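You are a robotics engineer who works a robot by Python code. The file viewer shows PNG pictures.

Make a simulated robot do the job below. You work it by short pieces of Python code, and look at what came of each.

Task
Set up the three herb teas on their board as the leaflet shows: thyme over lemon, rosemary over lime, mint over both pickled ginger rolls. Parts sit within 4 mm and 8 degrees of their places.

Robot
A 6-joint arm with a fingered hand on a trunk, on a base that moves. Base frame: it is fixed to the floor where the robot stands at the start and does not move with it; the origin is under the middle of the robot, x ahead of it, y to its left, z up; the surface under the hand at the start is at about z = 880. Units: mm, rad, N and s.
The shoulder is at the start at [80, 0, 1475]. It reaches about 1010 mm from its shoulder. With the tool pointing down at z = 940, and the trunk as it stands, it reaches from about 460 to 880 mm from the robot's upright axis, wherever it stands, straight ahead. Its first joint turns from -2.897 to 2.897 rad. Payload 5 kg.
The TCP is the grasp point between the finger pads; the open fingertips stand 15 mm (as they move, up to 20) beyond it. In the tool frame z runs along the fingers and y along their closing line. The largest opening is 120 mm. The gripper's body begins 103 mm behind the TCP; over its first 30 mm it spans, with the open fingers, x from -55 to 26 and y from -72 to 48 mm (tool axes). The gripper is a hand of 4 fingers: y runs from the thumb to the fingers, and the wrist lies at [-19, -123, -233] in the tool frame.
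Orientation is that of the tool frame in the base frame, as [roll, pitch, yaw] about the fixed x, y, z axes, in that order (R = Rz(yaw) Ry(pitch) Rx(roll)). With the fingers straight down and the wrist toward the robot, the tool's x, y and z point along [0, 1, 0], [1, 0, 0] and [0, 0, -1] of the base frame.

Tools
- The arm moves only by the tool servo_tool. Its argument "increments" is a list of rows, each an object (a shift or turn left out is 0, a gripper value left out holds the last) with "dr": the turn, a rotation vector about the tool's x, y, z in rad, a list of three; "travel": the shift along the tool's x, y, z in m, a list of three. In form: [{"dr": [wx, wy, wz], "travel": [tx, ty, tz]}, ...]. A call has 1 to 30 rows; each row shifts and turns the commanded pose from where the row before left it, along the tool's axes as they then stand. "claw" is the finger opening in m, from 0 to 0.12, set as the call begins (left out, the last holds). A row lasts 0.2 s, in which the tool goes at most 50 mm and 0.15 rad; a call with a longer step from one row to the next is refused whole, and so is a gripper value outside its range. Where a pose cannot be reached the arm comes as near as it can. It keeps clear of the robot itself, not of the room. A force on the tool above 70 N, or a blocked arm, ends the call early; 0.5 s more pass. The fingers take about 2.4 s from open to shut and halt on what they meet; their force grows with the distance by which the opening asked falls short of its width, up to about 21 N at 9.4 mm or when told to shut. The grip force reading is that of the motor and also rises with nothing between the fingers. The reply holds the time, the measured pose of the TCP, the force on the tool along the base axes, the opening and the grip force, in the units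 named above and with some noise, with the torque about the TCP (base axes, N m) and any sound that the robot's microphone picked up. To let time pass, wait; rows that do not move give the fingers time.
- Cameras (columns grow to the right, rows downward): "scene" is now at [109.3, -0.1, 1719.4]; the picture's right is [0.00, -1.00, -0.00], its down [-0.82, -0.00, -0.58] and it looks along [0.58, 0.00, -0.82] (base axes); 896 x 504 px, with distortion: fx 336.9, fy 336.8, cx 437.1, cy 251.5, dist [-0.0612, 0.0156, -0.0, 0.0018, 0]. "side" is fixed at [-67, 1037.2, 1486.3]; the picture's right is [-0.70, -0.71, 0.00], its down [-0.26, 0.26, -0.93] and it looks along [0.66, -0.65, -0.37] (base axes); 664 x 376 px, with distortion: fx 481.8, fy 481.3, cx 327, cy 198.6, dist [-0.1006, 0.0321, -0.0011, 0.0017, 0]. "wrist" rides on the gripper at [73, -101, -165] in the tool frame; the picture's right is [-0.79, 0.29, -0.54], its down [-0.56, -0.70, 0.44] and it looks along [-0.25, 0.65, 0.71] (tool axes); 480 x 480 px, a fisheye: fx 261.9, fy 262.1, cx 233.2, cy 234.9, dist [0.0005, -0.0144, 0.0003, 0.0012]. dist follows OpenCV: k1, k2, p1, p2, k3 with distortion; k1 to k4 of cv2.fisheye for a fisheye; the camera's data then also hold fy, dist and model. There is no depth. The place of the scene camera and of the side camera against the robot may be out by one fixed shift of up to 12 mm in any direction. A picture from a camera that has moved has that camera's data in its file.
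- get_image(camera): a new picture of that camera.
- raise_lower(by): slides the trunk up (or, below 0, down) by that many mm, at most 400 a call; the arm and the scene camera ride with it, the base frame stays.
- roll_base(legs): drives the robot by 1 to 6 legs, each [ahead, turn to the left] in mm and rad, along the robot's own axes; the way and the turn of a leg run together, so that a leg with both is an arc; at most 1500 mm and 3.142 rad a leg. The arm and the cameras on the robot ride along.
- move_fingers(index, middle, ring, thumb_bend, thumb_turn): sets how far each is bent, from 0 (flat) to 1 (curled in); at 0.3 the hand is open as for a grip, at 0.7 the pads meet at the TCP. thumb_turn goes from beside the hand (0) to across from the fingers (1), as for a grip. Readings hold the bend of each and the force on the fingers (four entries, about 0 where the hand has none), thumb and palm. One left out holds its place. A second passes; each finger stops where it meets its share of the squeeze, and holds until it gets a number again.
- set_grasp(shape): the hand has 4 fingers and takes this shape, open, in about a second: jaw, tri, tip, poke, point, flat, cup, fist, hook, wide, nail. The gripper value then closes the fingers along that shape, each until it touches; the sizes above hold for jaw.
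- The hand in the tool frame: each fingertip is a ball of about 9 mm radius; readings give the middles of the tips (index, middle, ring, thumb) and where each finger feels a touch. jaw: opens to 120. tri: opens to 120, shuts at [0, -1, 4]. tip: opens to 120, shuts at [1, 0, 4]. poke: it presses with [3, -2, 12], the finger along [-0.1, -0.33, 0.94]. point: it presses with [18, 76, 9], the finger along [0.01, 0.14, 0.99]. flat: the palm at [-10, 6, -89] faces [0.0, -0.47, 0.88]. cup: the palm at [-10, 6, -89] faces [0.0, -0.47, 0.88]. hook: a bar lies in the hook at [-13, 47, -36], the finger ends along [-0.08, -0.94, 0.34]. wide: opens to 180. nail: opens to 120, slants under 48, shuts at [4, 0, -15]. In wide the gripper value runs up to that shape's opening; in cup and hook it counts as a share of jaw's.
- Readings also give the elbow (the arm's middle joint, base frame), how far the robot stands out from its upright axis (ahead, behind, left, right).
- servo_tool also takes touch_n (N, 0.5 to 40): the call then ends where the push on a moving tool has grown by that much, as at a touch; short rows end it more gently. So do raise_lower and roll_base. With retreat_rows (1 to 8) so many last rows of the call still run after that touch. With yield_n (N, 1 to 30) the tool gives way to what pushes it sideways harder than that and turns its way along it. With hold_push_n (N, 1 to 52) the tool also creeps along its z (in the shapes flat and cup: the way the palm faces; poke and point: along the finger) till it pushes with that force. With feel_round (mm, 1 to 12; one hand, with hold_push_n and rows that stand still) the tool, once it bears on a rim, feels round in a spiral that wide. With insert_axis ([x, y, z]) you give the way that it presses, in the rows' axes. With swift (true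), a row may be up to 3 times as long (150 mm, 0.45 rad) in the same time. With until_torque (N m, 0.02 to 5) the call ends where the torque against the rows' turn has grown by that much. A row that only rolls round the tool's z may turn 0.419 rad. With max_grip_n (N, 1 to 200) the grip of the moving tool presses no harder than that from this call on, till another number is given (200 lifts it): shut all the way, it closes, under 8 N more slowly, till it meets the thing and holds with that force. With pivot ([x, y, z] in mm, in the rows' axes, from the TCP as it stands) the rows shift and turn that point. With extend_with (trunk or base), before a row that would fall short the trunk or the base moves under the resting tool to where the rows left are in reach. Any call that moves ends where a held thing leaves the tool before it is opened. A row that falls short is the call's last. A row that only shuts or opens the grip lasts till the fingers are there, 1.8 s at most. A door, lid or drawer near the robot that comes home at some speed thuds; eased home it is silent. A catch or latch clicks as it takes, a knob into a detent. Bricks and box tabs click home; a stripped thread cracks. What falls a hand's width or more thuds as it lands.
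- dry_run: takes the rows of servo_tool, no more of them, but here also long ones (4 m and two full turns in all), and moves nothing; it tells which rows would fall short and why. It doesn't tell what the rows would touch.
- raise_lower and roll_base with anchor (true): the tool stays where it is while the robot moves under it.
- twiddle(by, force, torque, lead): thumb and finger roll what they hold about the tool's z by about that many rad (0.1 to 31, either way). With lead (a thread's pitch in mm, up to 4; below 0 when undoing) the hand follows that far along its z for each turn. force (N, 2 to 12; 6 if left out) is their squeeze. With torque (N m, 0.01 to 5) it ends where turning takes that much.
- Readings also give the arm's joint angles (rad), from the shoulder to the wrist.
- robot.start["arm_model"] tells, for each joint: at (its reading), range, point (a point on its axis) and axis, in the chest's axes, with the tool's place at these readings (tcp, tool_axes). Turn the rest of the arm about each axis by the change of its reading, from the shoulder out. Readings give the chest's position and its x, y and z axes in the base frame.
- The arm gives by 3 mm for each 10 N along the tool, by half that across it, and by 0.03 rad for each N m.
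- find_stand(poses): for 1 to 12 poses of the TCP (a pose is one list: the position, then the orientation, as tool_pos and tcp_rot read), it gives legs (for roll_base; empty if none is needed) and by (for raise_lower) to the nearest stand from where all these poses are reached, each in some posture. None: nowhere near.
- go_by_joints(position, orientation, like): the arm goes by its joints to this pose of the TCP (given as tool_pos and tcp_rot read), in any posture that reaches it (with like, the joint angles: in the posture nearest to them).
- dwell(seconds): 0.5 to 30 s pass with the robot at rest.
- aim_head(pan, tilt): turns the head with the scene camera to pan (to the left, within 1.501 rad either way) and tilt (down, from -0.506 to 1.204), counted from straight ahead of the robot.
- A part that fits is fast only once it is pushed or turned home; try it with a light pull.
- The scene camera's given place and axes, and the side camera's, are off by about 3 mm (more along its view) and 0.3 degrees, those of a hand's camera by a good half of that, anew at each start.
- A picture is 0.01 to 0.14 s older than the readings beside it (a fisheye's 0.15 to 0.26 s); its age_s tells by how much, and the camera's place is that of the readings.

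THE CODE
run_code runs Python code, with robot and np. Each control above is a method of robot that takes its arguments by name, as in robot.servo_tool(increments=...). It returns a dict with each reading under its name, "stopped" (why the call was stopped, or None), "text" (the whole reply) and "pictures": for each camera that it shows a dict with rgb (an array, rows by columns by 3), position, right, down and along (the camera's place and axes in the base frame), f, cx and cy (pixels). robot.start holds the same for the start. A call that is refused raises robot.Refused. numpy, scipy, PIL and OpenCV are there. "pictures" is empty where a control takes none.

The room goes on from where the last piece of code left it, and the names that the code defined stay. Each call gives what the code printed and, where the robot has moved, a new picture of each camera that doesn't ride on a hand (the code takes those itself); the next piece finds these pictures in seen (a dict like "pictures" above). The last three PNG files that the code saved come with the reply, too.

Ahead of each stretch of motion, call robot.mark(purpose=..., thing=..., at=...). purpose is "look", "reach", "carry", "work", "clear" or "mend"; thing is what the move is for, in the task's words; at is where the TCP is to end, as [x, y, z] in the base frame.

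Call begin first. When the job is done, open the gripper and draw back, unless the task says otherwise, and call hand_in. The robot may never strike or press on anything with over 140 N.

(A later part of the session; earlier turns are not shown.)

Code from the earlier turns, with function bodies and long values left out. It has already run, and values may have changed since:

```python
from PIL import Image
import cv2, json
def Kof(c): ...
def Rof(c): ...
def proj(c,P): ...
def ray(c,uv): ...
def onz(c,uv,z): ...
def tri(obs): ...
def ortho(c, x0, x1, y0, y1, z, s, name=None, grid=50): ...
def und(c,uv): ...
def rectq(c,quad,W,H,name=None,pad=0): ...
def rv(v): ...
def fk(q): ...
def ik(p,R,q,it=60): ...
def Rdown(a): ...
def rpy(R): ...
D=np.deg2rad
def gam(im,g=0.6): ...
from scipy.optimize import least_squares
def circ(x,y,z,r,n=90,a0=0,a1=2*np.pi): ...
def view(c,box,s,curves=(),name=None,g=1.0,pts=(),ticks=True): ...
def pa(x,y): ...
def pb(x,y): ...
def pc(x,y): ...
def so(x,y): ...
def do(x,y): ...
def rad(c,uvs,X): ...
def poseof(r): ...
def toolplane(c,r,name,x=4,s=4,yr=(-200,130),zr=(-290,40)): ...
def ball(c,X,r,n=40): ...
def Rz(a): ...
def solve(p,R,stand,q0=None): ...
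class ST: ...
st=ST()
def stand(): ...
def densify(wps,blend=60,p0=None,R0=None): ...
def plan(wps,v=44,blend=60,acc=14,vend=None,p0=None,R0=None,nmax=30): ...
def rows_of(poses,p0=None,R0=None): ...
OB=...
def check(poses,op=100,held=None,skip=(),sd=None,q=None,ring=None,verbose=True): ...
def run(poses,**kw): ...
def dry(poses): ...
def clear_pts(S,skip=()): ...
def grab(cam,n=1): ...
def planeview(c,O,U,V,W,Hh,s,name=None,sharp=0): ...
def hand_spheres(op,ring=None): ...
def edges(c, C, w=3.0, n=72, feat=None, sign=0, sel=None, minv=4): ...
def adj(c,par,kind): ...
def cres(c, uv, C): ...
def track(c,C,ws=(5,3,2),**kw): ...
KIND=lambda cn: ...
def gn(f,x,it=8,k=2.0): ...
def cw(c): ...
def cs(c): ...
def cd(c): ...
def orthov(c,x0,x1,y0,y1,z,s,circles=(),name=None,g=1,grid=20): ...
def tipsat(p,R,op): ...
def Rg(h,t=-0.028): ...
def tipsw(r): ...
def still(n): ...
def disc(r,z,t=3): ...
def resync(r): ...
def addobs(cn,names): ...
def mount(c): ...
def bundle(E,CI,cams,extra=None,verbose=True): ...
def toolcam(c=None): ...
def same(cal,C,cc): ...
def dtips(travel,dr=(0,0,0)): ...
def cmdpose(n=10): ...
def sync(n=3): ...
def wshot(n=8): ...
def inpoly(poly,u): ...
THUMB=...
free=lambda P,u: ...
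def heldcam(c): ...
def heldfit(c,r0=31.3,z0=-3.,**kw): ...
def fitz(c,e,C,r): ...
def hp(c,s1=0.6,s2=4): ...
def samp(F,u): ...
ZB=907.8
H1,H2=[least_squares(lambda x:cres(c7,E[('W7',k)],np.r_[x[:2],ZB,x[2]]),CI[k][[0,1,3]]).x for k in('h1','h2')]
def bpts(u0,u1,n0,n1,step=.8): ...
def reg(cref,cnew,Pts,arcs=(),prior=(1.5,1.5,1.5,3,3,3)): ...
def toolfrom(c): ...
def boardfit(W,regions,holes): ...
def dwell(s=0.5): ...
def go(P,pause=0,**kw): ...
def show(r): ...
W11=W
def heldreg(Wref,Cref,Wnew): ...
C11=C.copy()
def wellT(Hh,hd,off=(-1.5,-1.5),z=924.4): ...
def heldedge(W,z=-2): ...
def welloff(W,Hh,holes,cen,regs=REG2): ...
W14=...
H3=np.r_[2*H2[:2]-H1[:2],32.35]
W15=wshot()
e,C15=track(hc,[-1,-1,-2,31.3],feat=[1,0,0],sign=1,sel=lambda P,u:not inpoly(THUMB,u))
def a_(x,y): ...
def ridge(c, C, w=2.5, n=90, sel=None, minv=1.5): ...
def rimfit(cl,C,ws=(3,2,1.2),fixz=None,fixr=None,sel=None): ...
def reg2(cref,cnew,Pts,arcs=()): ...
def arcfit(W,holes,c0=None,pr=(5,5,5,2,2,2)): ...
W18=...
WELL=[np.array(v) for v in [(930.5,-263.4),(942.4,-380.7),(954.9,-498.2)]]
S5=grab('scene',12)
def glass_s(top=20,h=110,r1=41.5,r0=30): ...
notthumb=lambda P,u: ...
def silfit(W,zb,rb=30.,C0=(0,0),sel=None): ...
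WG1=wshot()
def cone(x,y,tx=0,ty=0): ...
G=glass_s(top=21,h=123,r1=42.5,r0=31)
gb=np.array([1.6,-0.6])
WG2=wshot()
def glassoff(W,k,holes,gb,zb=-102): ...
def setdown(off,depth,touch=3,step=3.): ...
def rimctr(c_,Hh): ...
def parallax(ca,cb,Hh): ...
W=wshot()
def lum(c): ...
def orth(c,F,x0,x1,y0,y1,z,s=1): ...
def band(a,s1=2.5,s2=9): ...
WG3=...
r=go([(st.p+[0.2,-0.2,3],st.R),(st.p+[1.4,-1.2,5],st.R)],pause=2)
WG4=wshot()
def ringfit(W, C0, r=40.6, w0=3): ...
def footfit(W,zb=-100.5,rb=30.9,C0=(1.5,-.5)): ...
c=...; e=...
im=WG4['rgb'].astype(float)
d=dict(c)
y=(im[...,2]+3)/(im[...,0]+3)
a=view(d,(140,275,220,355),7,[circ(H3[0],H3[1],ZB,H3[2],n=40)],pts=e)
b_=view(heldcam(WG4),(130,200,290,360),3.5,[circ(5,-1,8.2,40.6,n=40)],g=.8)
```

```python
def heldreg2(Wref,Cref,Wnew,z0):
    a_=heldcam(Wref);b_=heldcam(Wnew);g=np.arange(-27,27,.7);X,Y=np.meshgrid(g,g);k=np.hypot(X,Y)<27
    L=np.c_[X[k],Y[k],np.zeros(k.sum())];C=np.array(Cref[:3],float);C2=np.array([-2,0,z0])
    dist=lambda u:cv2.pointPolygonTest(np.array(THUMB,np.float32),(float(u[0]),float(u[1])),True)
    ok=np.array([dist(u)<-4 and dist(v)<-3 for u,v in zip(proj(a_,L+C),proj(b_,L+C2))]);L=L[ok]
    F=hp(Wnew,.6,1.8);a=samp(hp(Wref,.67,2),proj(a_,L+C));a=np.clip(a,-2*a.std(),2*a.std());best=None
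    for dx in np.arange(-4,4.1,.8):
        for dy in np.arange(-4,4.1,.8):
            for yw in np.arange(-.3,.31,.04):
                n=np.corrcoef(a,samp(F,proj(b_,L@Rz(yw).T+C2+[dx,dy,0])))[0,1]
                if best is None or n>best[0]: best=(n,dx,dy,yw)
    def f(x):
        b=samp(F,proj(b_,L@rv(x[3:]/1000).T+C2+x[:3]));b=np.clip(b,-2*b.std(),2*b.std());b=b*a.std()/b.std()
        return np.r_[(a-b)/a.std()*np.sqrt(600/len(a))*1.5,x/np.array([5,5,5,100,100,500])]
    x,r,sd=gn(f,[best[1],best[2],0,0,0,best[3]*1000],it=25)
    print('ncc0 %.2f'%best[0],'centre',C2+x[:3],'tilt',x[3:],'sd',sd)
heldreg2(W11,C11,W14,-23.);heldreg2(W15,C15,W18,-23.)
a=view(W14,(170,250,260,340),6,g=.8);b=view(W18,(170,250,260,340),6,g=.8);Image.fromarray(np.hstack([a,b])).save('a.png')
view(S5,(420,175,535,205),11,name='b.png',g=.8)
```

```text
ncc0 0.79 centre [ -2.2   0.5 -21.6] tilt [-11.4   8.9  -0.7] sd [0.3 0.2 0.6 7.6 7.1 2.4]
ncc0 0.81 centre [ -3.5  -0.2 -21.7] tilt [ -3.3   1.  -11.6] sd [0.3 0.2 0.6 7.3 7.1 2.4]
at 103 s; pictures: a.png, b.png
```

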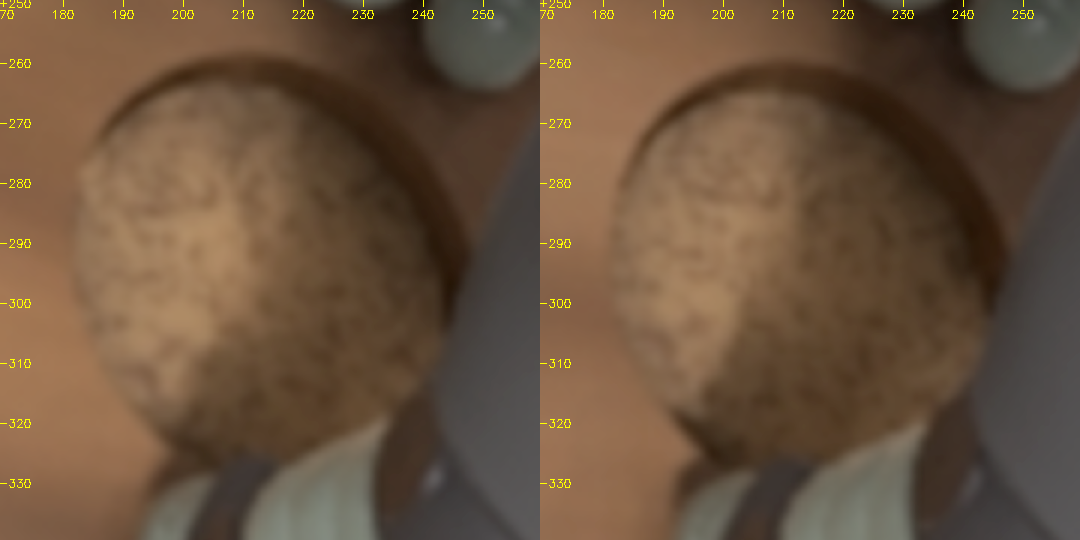

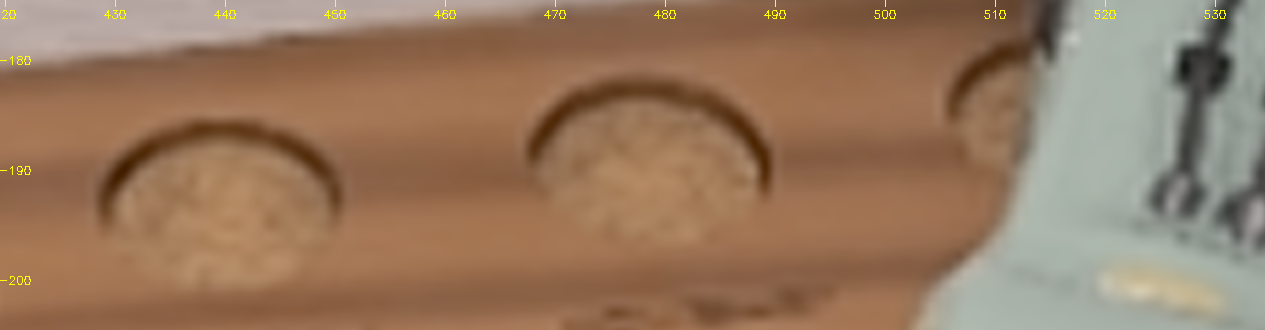

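```python
u=np.array([0.78,-0.62,0]);p=st.p.copy()
P=[(p+u*a-[0,0,b],st.R) for a,b in((0,1.5),(0.3,2.6),(1.4,3.1),(2.5,3.6),(2.8,5),(2.8,7),(2.5,9),(2.2,11),(2.0,13))]
r=run(P,touch_n=5)
if r['stopped']: sync()
r=dwell();show(r);print(r['torque'])
W=wshot();C,e=footfit(W);o,b,c=glassoff(W,2,(H2,H3),C[:2],C[2])
view(c,(130,200,290,365),5,[circ(H3[0],H3[1],ZB,H3[2],n=40),circ(H3[0],H3[1],1011.5,40.6,n=60)],name='a.png',g=.8)
```

```text
t 105.4 pos [956.7, -499.5, 1002.3] err [-0.6  1.2  4.3] F [-1.6, 0.6, 2.8] open 76.9 grip 8.2 ff [0.4, 5.8, 0.0, 0.0, 6.9, 0.1] cz 1386.3  {'touch': [None, [-10.4, 41.5, 3.4], None, [0.1, -36.1, 4.8]]}
t 105.9 pos [956.8, -499.6, 1002.2] err [-0.5  1.1  4.2] F [-0.8, -0.2, 2.0] open 76.9 grip 8.3 ff [0.2, 5.7, 0.0, 0.0, 7.0, 0.1] cz 1386.3  {'mean force': [-0.82, 0.37, 3.09], 'touch': [None, [-9.7, 41.5, 3.3], None, [-0.3, -35.9, 3.5]]}
[-0.04, -0.06, -0.03]
foot [  -0.6    0.7 -100.5   30.9] 60 med 0.21 free r [ 0.3 -0.1 31.8]
arcfit [-1.5 -1.6 -0.4 -2.3  1.1 -4.3] [0.3, 0.35] [-0.23, -0.4] tcp [ 957.7 -498.7 1001.8] cmd [ 957.3 -500.7  998. ] read [956.8, -499.6, 1002.2]
foot [ 957.4 -498.2  901.3] offset [ 2.  -2.4] above board -6.5
at 106 s; pictures: scene, side, a.png
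```

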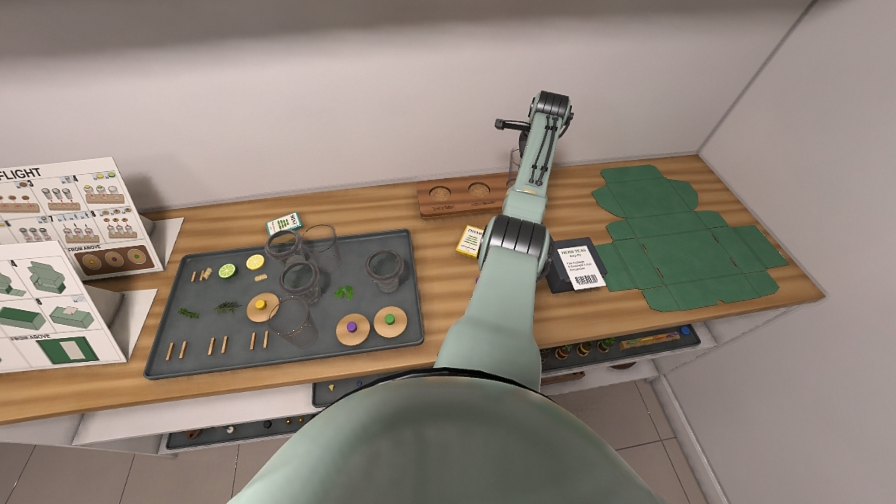

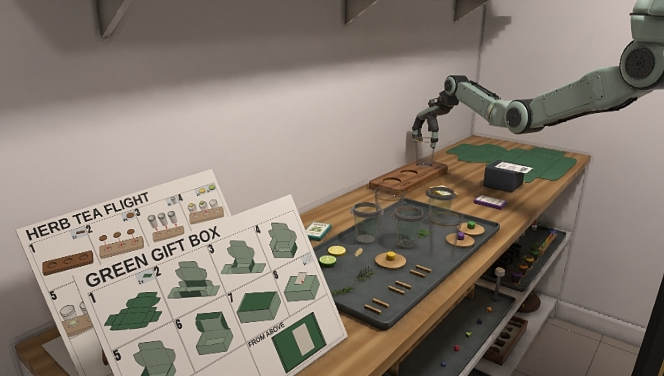

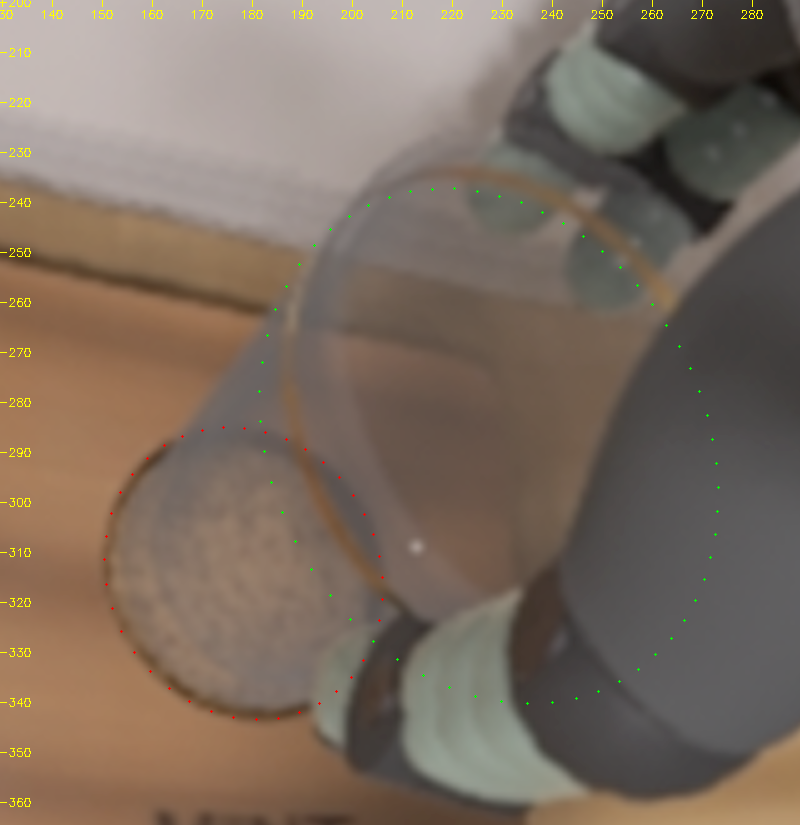

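```python
robot.mark(purpose='clear',thing='first glass',at=[955.5,-499,1002])
r=run([(st.p+[-1.2,1.0,3.5],st.R)]*3,claw=0.1)
WG5=wshot();c=arcfit(WG5,(H2,H3));p_,R_=toolfrom(c)
def ringworld(c,C0,r=40.6,w0=3,sel=None):
    d=dict(c);im=c['rgb'].astype(float);y=100*(im[...,2]+3)/(im[...,0]+3);d['rgb']=np.dstack([y]*3);C=np.array(C0,float);z0=C[2]
    sel=sel or (lambda P,u: cv2.pointPolygonTest(np.array(THUMB,np.float32),(float(u[0]),float(u[1])),True)<-3)
    for w in(w0,2,1.2):
        e=ridge(d,C,w,n=120,sel=sel,minv=1.5)
        s=least_squares(lambda x:cres(c,e,np.r_[x,z0,r]),C[:2],loss='cauchy',f_scale=.3);C=np.r_[s.x,z0,r]
    print('ring',C,len(e),'med %.2f'%np.median(np.abs(s.fun)));return C,e
C,e=ringworld(c,[H3[0],H3[1],1011.5,40.6],w0=5);print(C[:2]-H3[:2])
view(c,(130,200,290,365),5,[circ(H3[0],H3[1],ZB,H3[2],n=40),circ(H3[0],H3[1],1011.5,40.6,n=60)],name='a.png',g=.8)
```

```text
t 107.0 pos [956.5, -499.3, 1002.1] err [0.4 0.4 0.6] F [0.2, -0.3, 0.2] open 97.0 grip 0.2 ff [0.0, 0.0, 0.0, 0.1, 0.0, 0.1] cz 1385.1  {'mean force': [-0.15, -0.14, 0.11]}
arcfit [-2.6 -0.3 -1.1 -1.8  2.2 -3.3] [0.27, 0.37] [-0.21, -0.34] tcp [ 956.3 -497.3 1001.7] cmd [ 956.1 -499.7 1001.5] read [956.5, -499.3, 1002.1]
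ring [ 956.8 -497.  1011.5   40.6] 41 med 0.21
[ 1.5 -1.3]
at 107 s; pictures: scene, side, a.png
```

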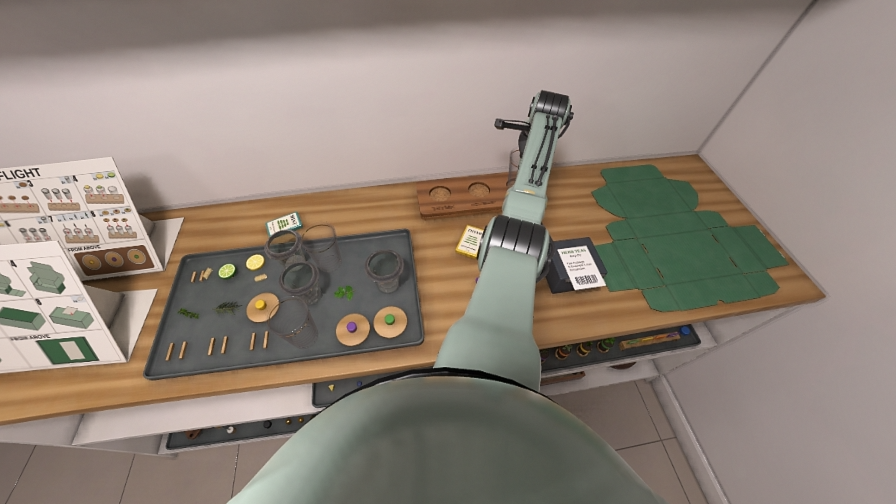

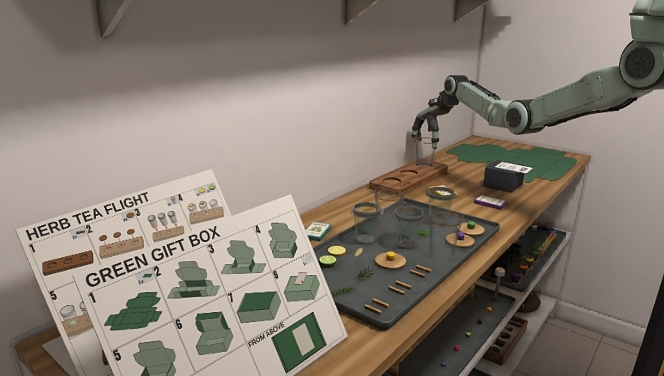

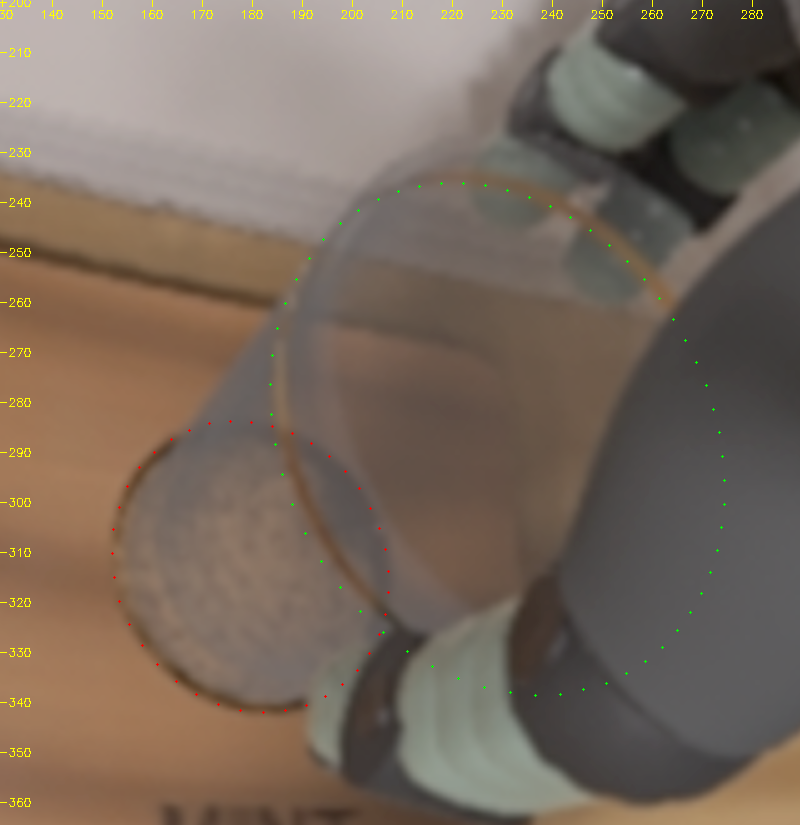

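```python
r=dwell();show(r)
WG5=wshot();c=arcfit(WG5,(H2,H3))
C,e=ringworld(c,[H3[0],H3[1],1011.5,40.6],w0=5);print(C[:2]-H3[:2])
Cf,e=footfit(WG5);o,b,_=glassoff(WG5,2,(H2,H3),Cf[:2],Cf[2])
view(c,(130,200,290,365),5,[circ(H3[0],H3[1],ZB,H3[2],n=40),circ(H3[0],H3[1],1011.5,40.6,n=60),circ(H3[0],H3[1],ZB-6,30.9,n=40)],name='a.png',g=.8)
```

```text
t 107.5 pos [956.5, -499.3, 1002.0] err [0.4 0.4 0.5] F [0.2, -0.9, -0.6] open 98.5 grip 0.1 ff [0.0, 0.0, 0.1, 0.0, 0.0, 0.1] cz 1385.1  {'mean force': [0.09, -0.06, -0.19]}
arcfit [-2.1 -0.6 -1.3 -1.3  2.2 -2.9] [0.27, 0.43] [-0.21, -0.32] tcp [ 956.5 -497.5 1002.3] cmd [ 956.1 -499.7 1001.5] read [956.5, -499.3, 1002.0]
ring [ 955.2 -496.  1011.5   40.6] 39 med 0.03
[-0.2 -0.3]
foot [   0.9    0.  -100.5   30.9] 60 med 0.11 free r [ 1.9 -0.8 31.9]
arcfit [-2.1 -0.6 -1.3 -1.3  2.2 -2.9] [0.27, 0.43] [-0.21, -0.32] tcp [ 956.5 -497.5 1002.3] cmd [ 956.1 -499.7 1001.5] read [956.5, -499.3, 1002.0]
foot [ 957.1 -498.   901.8] offset [ 1.7 -2.3] above board -6.0
at 107 s; pictures: scene, side, a.png
```

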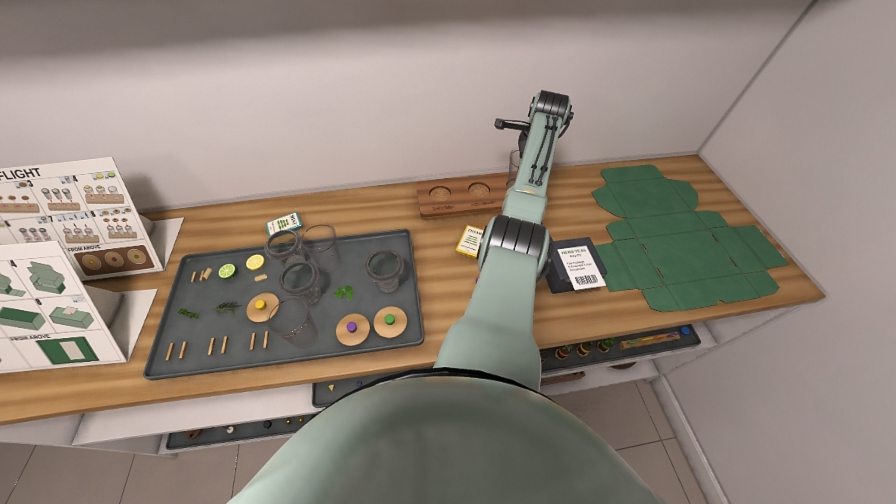

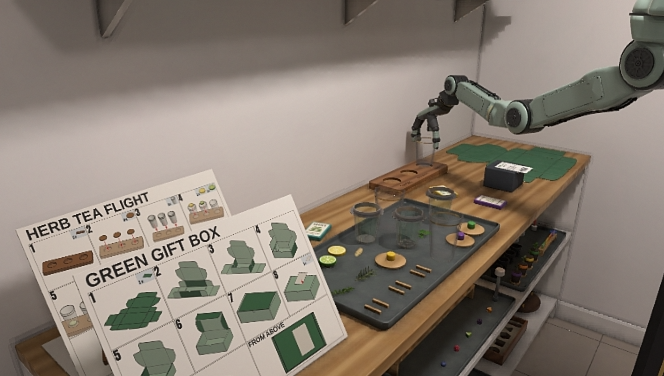

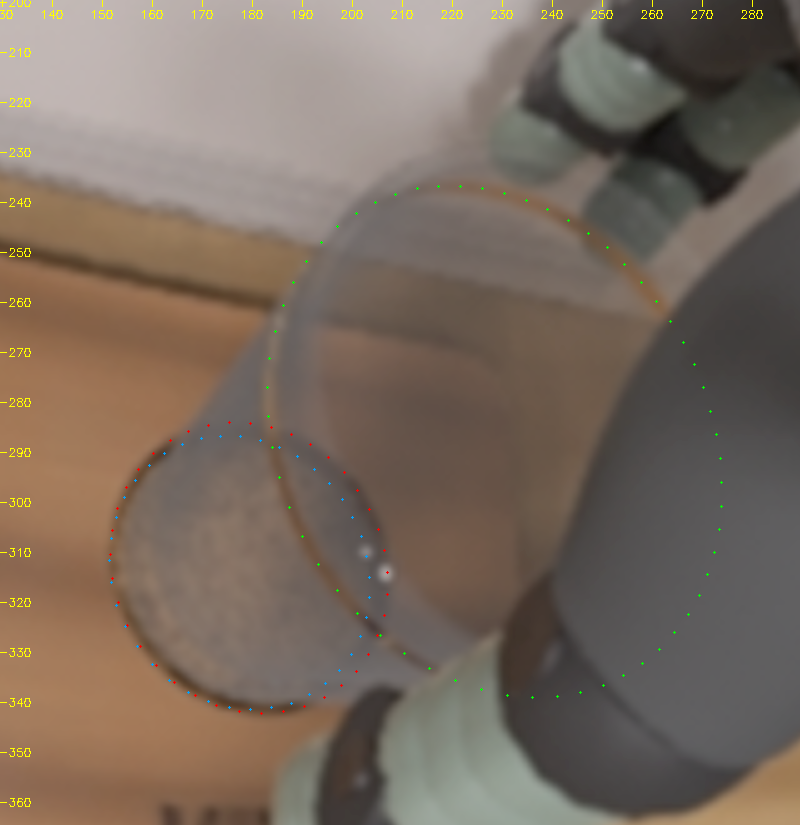

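```python
OB['G3']=(955,-498,43.5,1025)
def ringhand(W,z0=8.2,C0=(1,0),w0=4): return ringworld(heldcam(W),[C0[0],C0[1],z0,40.6],w0=w0)
hd=25;T=np.r_[np.array([709,35.8])-Rz(D(hd))[:2,:2]@[1.0,0],987]
robot.mark(purpose='reach',thing='second glass',at=T.tolist())
P=plan([(st.p+[0,0,80],None,35),([840,-260,1088],Rg(-2,0),100),(T+[8,-12,88],Rg(hd,0),40),(T+[0,0,40],Rg(hd,0),15),(T,Rg(hd,0))],v=46,acc=12,vend=8)
check(P,op=100,skip=('g2','G3'));check(P[5:],op=100,skip=('g2',));check(P[:-7],op=100,skip=('G3',))
r=go(P,pause=1)
W=wshot();C,e=ringhand(W);Cf,e2=footfit(W)
view(heldcam(W),(130,200,290,365),4.5,[circ(*C,n=60),circ(*Cf,n=40)],name='a.png',g=.8)
```

```text
20 rows; ik err 0.0 q4 0.82..1.98 q6 -1.88..-1.18 q2min 0.38 dqmax 0.20 | near: {'hand-i1': (22, 18), 'hand-i2': (21, 19), 'hand-wall': (12, 0)}
15 rows; ik err 0.0 q4 1.44..1.98 q6 -1.88..-1.61 q2min 0.38 dqmax 0.12 | near: {'hand-i1': (22, 13), 'hand-i2': (21, 14)}
13 rows; ik err 0.0 q4 0.82..1.96 q6 -1.87..-1.18 q2min 0.56 dqmax 0.20 | near: {'hand-wall': (12, 0)}
t 112.4 pos [705.8, 35.8, 985.8] err [-2.3  0.4 -1.2] F [0.8, -0.1, -0.7] open 97.2 grip 0.0 ff [0.1, 0.0, 0.0, 0.1, 0.0, 0.0] cz 1385.1  
ring [-0.1 -0.9  8.2 40.6] 32 med 0.10
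numpy/_core/fromnumeric.py:3860: RuntimeWarning: Mean of empty slice.
  return _methods._mean(a, axis=axis, dtype=dtype,
numpy/_core/_methods.py:144: RuntimeWarning: invalid value encountered in scalar divide
  ret = ret.dtype.type(ret / rcount)
foot [   1.5   -0.5 -100.5   30.9] 0 med nan free r [ 1.5 -0.5 30.9]
at 112 s; pictures: scene, side, a.png
```

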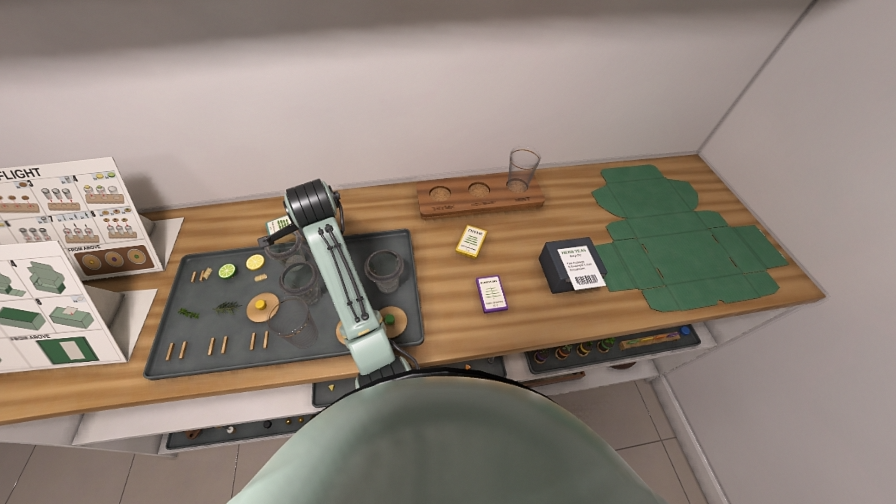

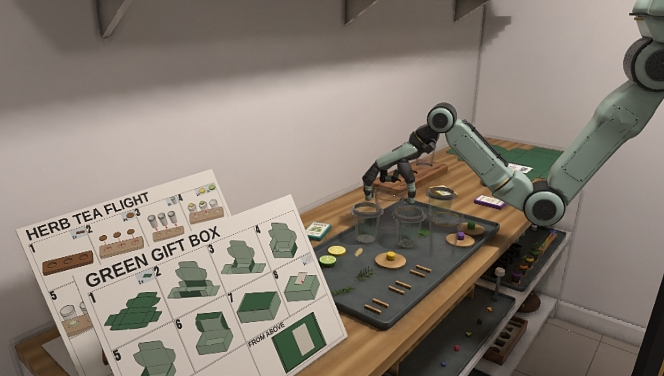

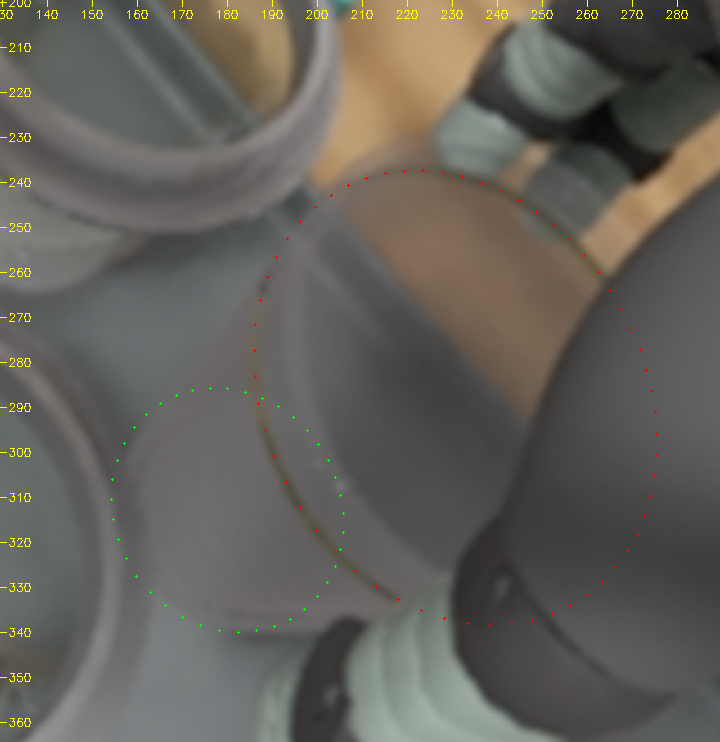

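```python
r=run(still(3),claw=0.06,max_grip_n=8);assert 68<r['opening']<80
Wg=wshot();C,e=ringhand(Wg);zg=r['tool_pos'][2]
hd=-8;gb=np.array([0.,-0.7])
T=np.r_[WELL[1]-Rz(D(hd))[:2,:2]@gb+[0.3,-0.8],1012]
robot.mark(purpose='carry',thing='second glass to the rosemary well',at=(T-[0,0,11]).tolist())
P=plan([(st.p+[3,-4,40],Rg(22,0),25),([800,-80,1055],Rg(12,0),60),([880,-320,1055],Rg(-4,0),80),(T+[-6,5,34],Rg(hd,0),30),(T,Rg(hd,0))],v=42,acc=9,vend=7)
check(P,op=78,held=G,skip=('g2',));OB.pop('g2')
r=go(P,pause=2)
Wh=wshot();C,e=ringhand(Wh);Cf,e=footfit(Wh);fb=Cf[:2]-[1.7,-1.0];print('true foot',fb)
off,b,c=glassoff(Wh,1,(H1,H2),fb,-100.5)
view(c,(30,200,290,380),4,[circ(H1[0],H1[1],ZB,H1[2],n=40),circ(H2[0],H2[1],ZB,H2[2],n=40)],name='a.png',g=.8)
```

```text
t 114.3 pos [705.8, 35.7, 985.8] err [-2.3  0.3 -1.2] F [-0.9, -0.8, 0.2] open 72.6 grip 7.7 ff [4.0, 3.6, 0.1, 0.0, 8.1, 0.0] cz 1385.1  {'mean force': [0.05, -0.23, -0.07], 'touch': [[9.6, 39.1, 4.2], [-10.1, 39.3, 4.2], None, [1.4, -39.2, 2.8]]}
ring [ 0.5 -0.   8.2 40.6] 38 med 0.20
18 rows; ik err 0.0 q4 1.13..1.95 q6 -1.76..-1.33 q2min 0.40 dqmax 0.12 | near: {'hand-i1': (23, 0), 'hand-i2': (25, 0), 'hand-G3': (26, 17), 'hand-wall': (17, 17), 'held-i1': (13, 0), 'held-i2': (22, 0), 'held-G3': (34, 17), 'held-top': (14, 0)}
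t 118.6 pos [943.8, -382.3, 1012.2] err [ 1.  -1.5  0.2] F [0.0, -0.5, -3.1] open 72.5 grip 8.4 ff [4.4, 3.9, 0.0, 0.0, 8.0, 0.0] cz 1385.1  {'mean force': [-0.14, -0.14, -2.65], 'touch': [[10.4, 38.6, 3.9], [-9.9, 38.7, 4.1], None, [1.1, -39.0, 3.0]]}
ring [ 0.4 -0.1  8.2 40.6] 40 med 0.10
foot [  -1.1    1.9 -100.5   30.9] 60 med 0.39 free r [-1.6  2.2 30.5]
true foot [-2.8  2.9]
arcfit [-1.6 -1.8 -0.1 -2.8  0.6 -3.9] [0.29, 0.4] [-0.27, -0.38] tcp [ 944.5 -380.2 1012.1] cmd [ 942.8 -380.8 1012. ] read [943.8, -382.3, 1012.2]
foot [ 941.6 -377.5  911.6] offset [-1.3  1.2] above board 3.8
at 119 s; pictures: scene, side, a.png
```

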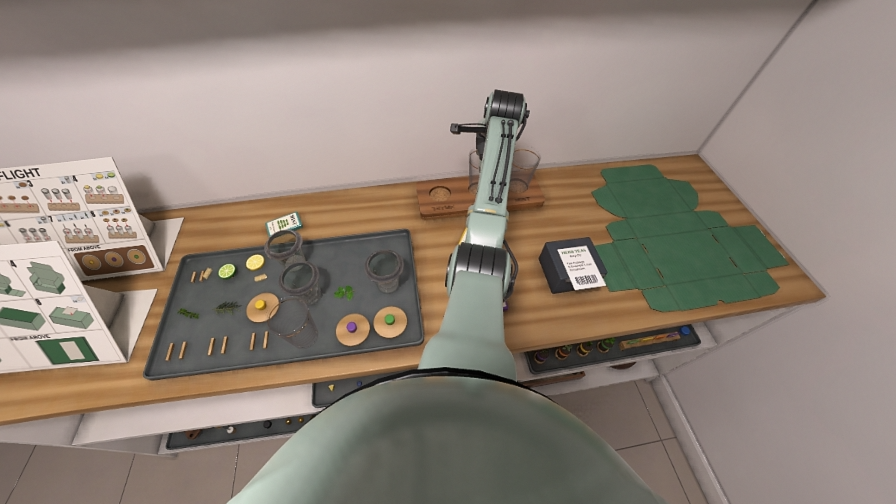

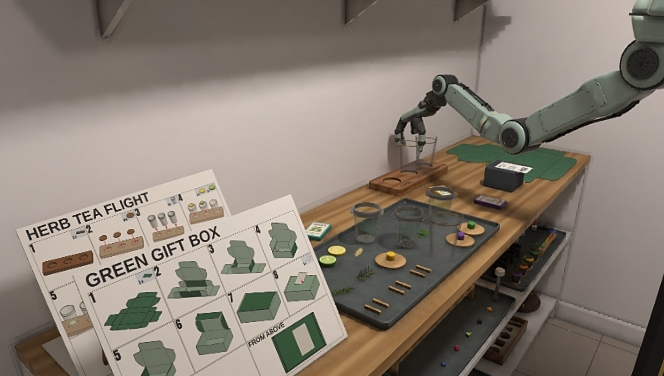

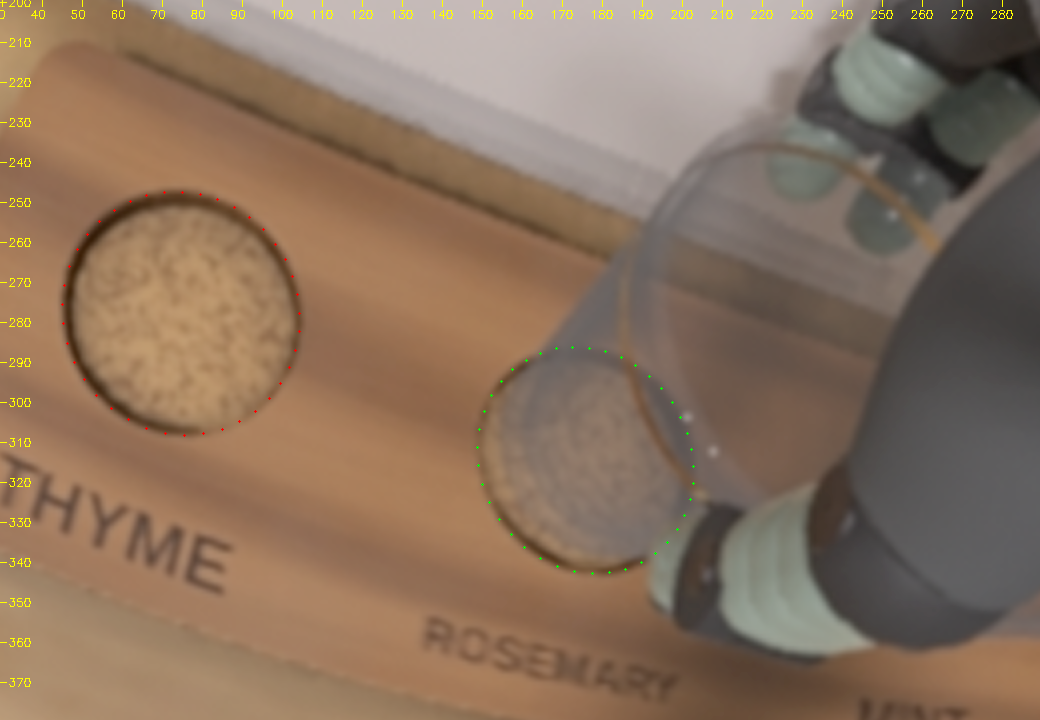

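```python
def br(c):
    im=c['rgb'].astype(float);d=dict(c);y=(im[...,2]+3)/(im[...,0]+3);d['rgb']=np.clip(np.dstack([(y-.35)*400]*3),0,255).astype(np.uint8);return d
ims=[view(br(heldcam(w_)),(140,275,215,352),6,[circ(0.4,0,-100.5,30.9,n=40)]) for w_ in(WG2,Wh,WG5)]
ims2=[view(heldcam(w_),(140,275,215,352),6,g=.9) for w_ in(WG2,Wh,WG5)]
Image.fromarray(np.vstack([np.hstack(ims),np.hstack(ims2)])).save('a.png')
```

```text
at 119 s; pictures: a.png
```

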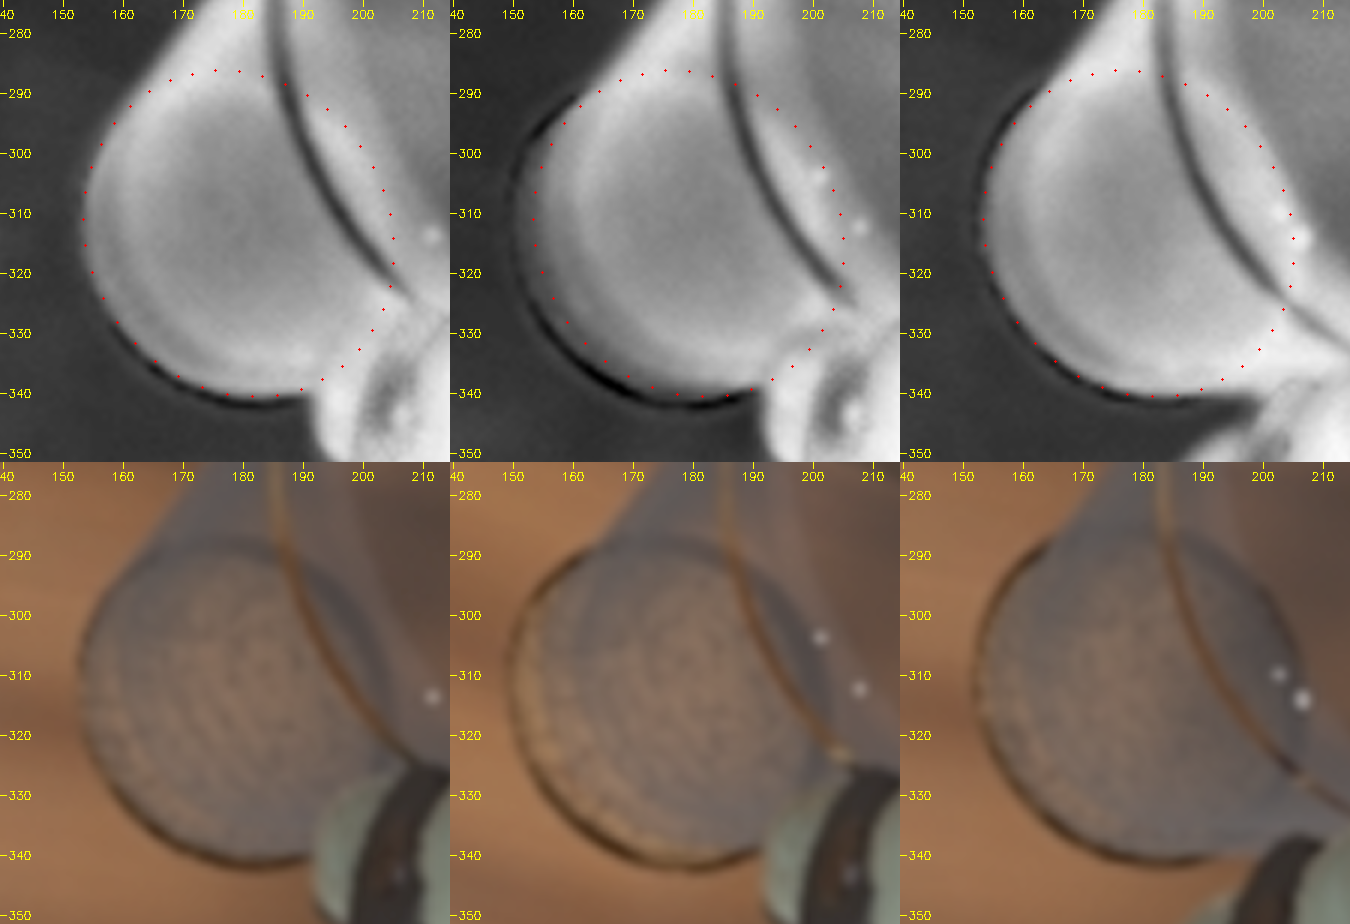

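```python
fb=np.array([0.2,0.3])
def seat(k,holes,fb,zpre,W0_,depth=10.5):
    off,b,c=glassoff(W0_,k,holes,fb,-100.5)
    go([(np.r_[st.p[:2]-off,zpre],st.R)],pause=2)
    W_=wshot();off,b,c=glassoff(W_,k,holes,fb,-100.5)
    if np.linalg.norm(off)<0.5: off=off*0
    r=setdown(off,depth,touch=4,step=2)
    r=dwell();show(r)
    W_=wshot();off,b,c=glassoff(W_,k,holes,fb,-100.5)
    return r,b,c
r,b,c=seat(1,(H1,H2),fb,1009,Wh)
```

```text
arcfit [-1.6 -1.8 -0.1 -2.8  0.6 -3.9] [0.29, 0.4] [-0.27, -0.38] tcp [ 944.5 -380.2 1012.1] cmd [ 942.8 -380.8 1012. ] read [943.8, -382.3, 1012.2]
foot [ 944.2 -380.5  911.6] offset [ 1.4 -1.8] above board 3.8
t 119.3 pos [940.7, -380.0, 1010.0] err [-0.7 -1.   1. ] F [0.5, 0.5, -3.8] open 72.5 grip 7.8 ff [4.4, 3.8, 0.0, 0.0, 8.0, 0.1] cz 1385.1  {'mean force': [-0.33, 0.17, -2.71], 'touch': [[9.8, 39.5, 4.2], [-10.2, 39.5, 4.8], None, [2.0, -38.8, 2.6]]}
arcfit [-0.9 -2.3  0.3 -1.9  1.7 -4.4] [0.26, 0.57] [-0.25, -0.31] tcp [ 942.7 -377.9 1009.6] cmd [ 941.4 -379.  1009. ] read [940.7, -380.0, 1010.0]
foot [ 942.4 -378.2  909.1] offset [-0.4  0.5] above board 1.3
t 121.3 pos [942.8, -379.3, 1000.8] err [0.9 0.2 2.3] F [0.5, -0.1, -1.4] open 72.5 grip 8.5 ff [4.4, 3.8, 0.1, 0.0, 8.0, 0.0] cz 1385.1 STOP stopped in row 7: the force on the tool changed by as much as was asked; the commanded pose now lies on the row's line, as far along as the tool got {'touch': [[10.1, 38.1, 4.2], [-10.1, 38.8, 3.4], None, [0.5, -38.7, 2.7]], 'stopped in row 7': "the force on the tool changed by as much as was asked; the commanded pose now lies on the row's line, as far along as the tool got"}
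sync [ 0.1  0.  -0.5] [-2.3  0.   5.9]
t 121.8 pos [942.9, -379.3, 1000.8] err [-0.  -0.   0.5] F [-0.5, 0.3, -1.9] open 72.5 grip 8.0 ff [4.4, 3.8, 0.1, 0.1, 8.1, 0.0] cz 1385.1  {'mean force': [-0.25, -0.08, -0.59], 'touch': [[10.2, 38.8, 3.9], [-9.9, 38.8, 4.0], None, [1.1, -38.9, 2.7]]}
arcfit [-1.7 -2.  -0.3 -3.1  1.2 -3.5] [0.26, 0.41] [-0.24, -0.32] tcp [ 943.4 -377.8 1001.3] cmd [ 942.9 -379.3 1000.3] read [942.9, -379.3, 1000.8]
foot [ 943.  -378.1  900.8] offset [0.2 0.6] above board -7.0
at 122 s; pictures: scene, side
```

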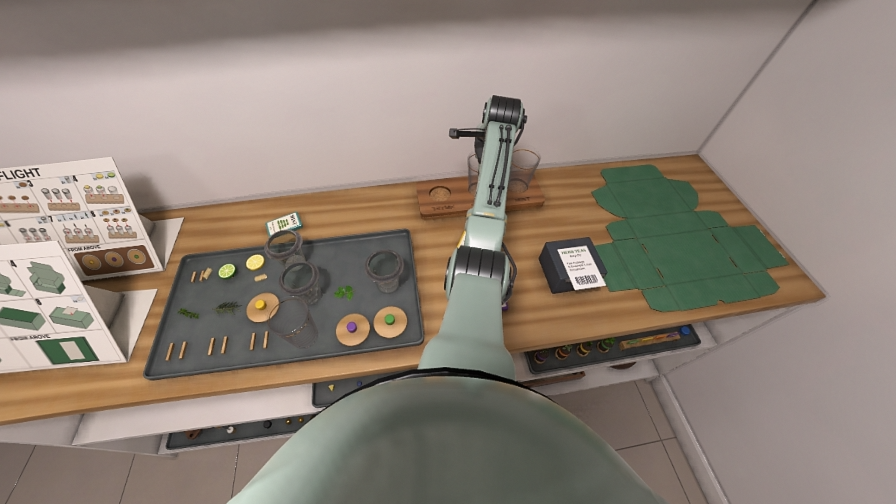

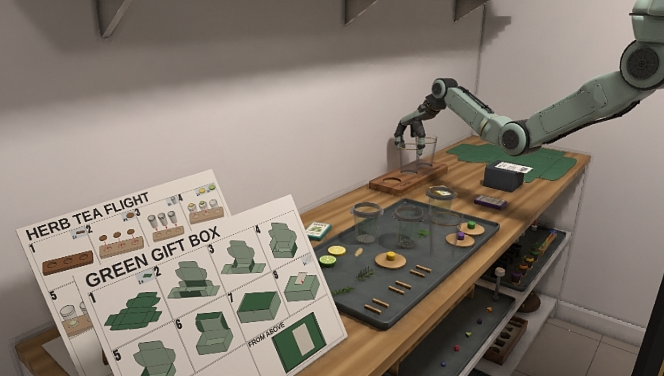

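```python
robot.mark(purpose='clear',thing='second glass',at=st.p.tolist())
r=run(still(2),claw=0.1)
W=wshot();c=arcfit(W,(H1,H2));C,e=ringworld(c,[H2[0],H2[1],1011,40.6],w0=4);print('ring offset',C[:2]-H2[:2],r['opening'])
OB['G2']=(943,-380,43.5,1025)
hd=62;T=np.r_[np.array([508.3,65.0])-Rz(D(hd))[:2,:2]@[0.8,0],987]
P=plan([(st.p+[0,0,78],None,35),([760,-60,1085],Rg(20,0),120),([560,105,1068],Rg(56,-.08),50),(T+[2,2,50],Rg(hd,-.03),15),(T,Rg(hd,0))],v=46,acc=12,vend=8)
check(P,op=100,skip=('g1','G2'));check(P[5:],op=100,skip=('g1',));check(P[:-6],op=100,skip=('G2',))
print(np.array([p for p,_ in P[-9:]]).round())
```

```text
t 123.3 pos [942.9, -379.4, 1000.6] err [-0.  -0.1  0.3] F [-0.4, 0.2, -0.6] open 98.9 grip 0.1 ff [0.1, 0.0, 0.1, 0.0, 0.0, 0.0] cz 1385.1  {'mean force': [-0.11, -0.08, -0.38]}
arcfit [-1.7 -2.  -0.2 -2.5  1.3 -3.4] [0.25, 0.43] [-0.23, -0.31] tcp [ 943.5 -377.8 1001. ] cmd [ 942.9 -379.3 1000.3] read [942.9, -379.4, 1000.6]
ring [ 942.6 -377.3 1011.    40.6] 38 med 0.10
ring offset [-0.3  1.4] 98.9
22 rows; ik err 0.0 q4 1.13..2.37 q6 -1.96..-1.33 q2min 0.12 dqmax 0.14 | near: {'hand-i2': (23, 21), 'hand-G3': (27, 0), 'hand-wall': (11, 0)}
17 rows; ik err 0.0 q4 1.58..2.37 q6 -1.96..-1.68 q2min 0.12 dqmax 0.09 | near: {'hand-i2': (23, 16)}
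16 rows; ik err 0.0 q4 1.13..2.24 q6 -1.93..-1.33 q2min 0.37 dqmax 0.14 | near: {'hand-G3': (27, 0), 'hand-wall': (11, 0)}
[[ 661.   22. 1077.]
 [ 626.   50. 1074.]
 [ 592.   79. 1071.]
 [ 553.   94. 1062.]
 [ 525.   78. 1046.]
 [ 510.   66. 1026.]
 [ 509.   65. 1006.]
 [ 508.   65.  992.]
 [ 508.   64.  987.]]
at 123 s; pictures: scene, side
```

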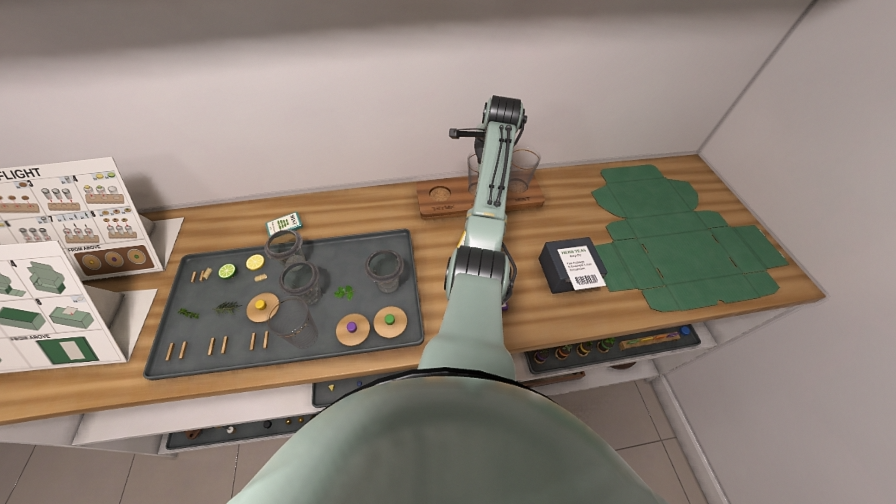

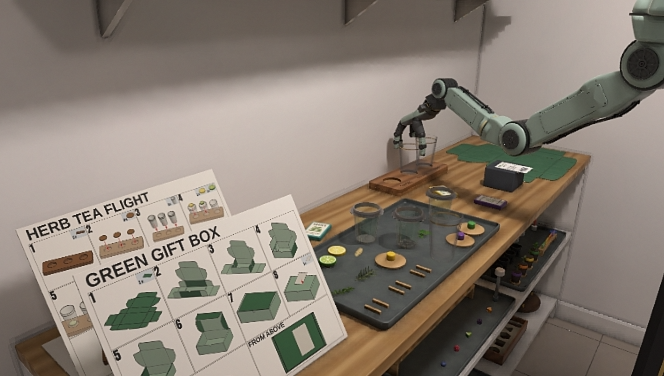

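```python
robot.mark(purpose='reach',thing='third glass',at=T.tolist())
P=plan([(st.p+[0,0,78],None,35),([760,-60,1085],Rg(20,0),120),([555,100,1075],Rg(56,-.11),50),(T+[0,0,68],Rg(hd,-.1),15),(T,Rg(hd,0))],v=46,acc=12,vend=5)
check(P[5:],op=100,skip=('g1',));print(np.array([p for p,_ in P[-9:]]).round().tolist())
d=robot.dry_run(increments=rows_of(P));print(d['text'][:200]);assert d['text'].startswith('every')
r=go(P,pause=1)
W=wshot();C,e=ringhand(W)
view(heldcam(W),(130,200,290,365),4,[circ(*C,n=60)],name='a.png',g=.8)
```

```text
19 rows; ik err 0.0 q4 1.58..2.43 q6 -1.95..-1.68 q2min 0.12 dqmax 0.09 | near: {'hand-i2': (23, 17)}
[[591.0, 72.0, 1077.0], [558.0, 89.0, 1073.0], [529.0, 80.0, 1064.0], [510.0, 66.0, 1052.0], [508.0, 64.0, 1030.0], [508.0, 64.0, 1012.0], [508.0, 64.0, 999.0], [508.0, 64.0, 990.0], [508.0, 64.0, 987.0]]
every row is in reach
fingertips at the last pose, as now bent (base frame): [[525.0, 122.0, 982.0], [546.0, 111.0, 982.0], [533.0, 42.0, 1053.0], [479.0, 11.0, 983.0]]
t 128.5 pos [507.6, 66.1, 986.1] err [-0.3  1.8 -0.9] F [-0.2, 0.3, 0.2] open 99.5 grip 0.0 ff [0.1, 0.0, 0.1, 0.1, 0.1, 0.0] cz 1385.1  
ring [-1.3  0.6  8.2 40.6] 43 med 0.09
at 129 s; pictures: scene, side, a.png
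```

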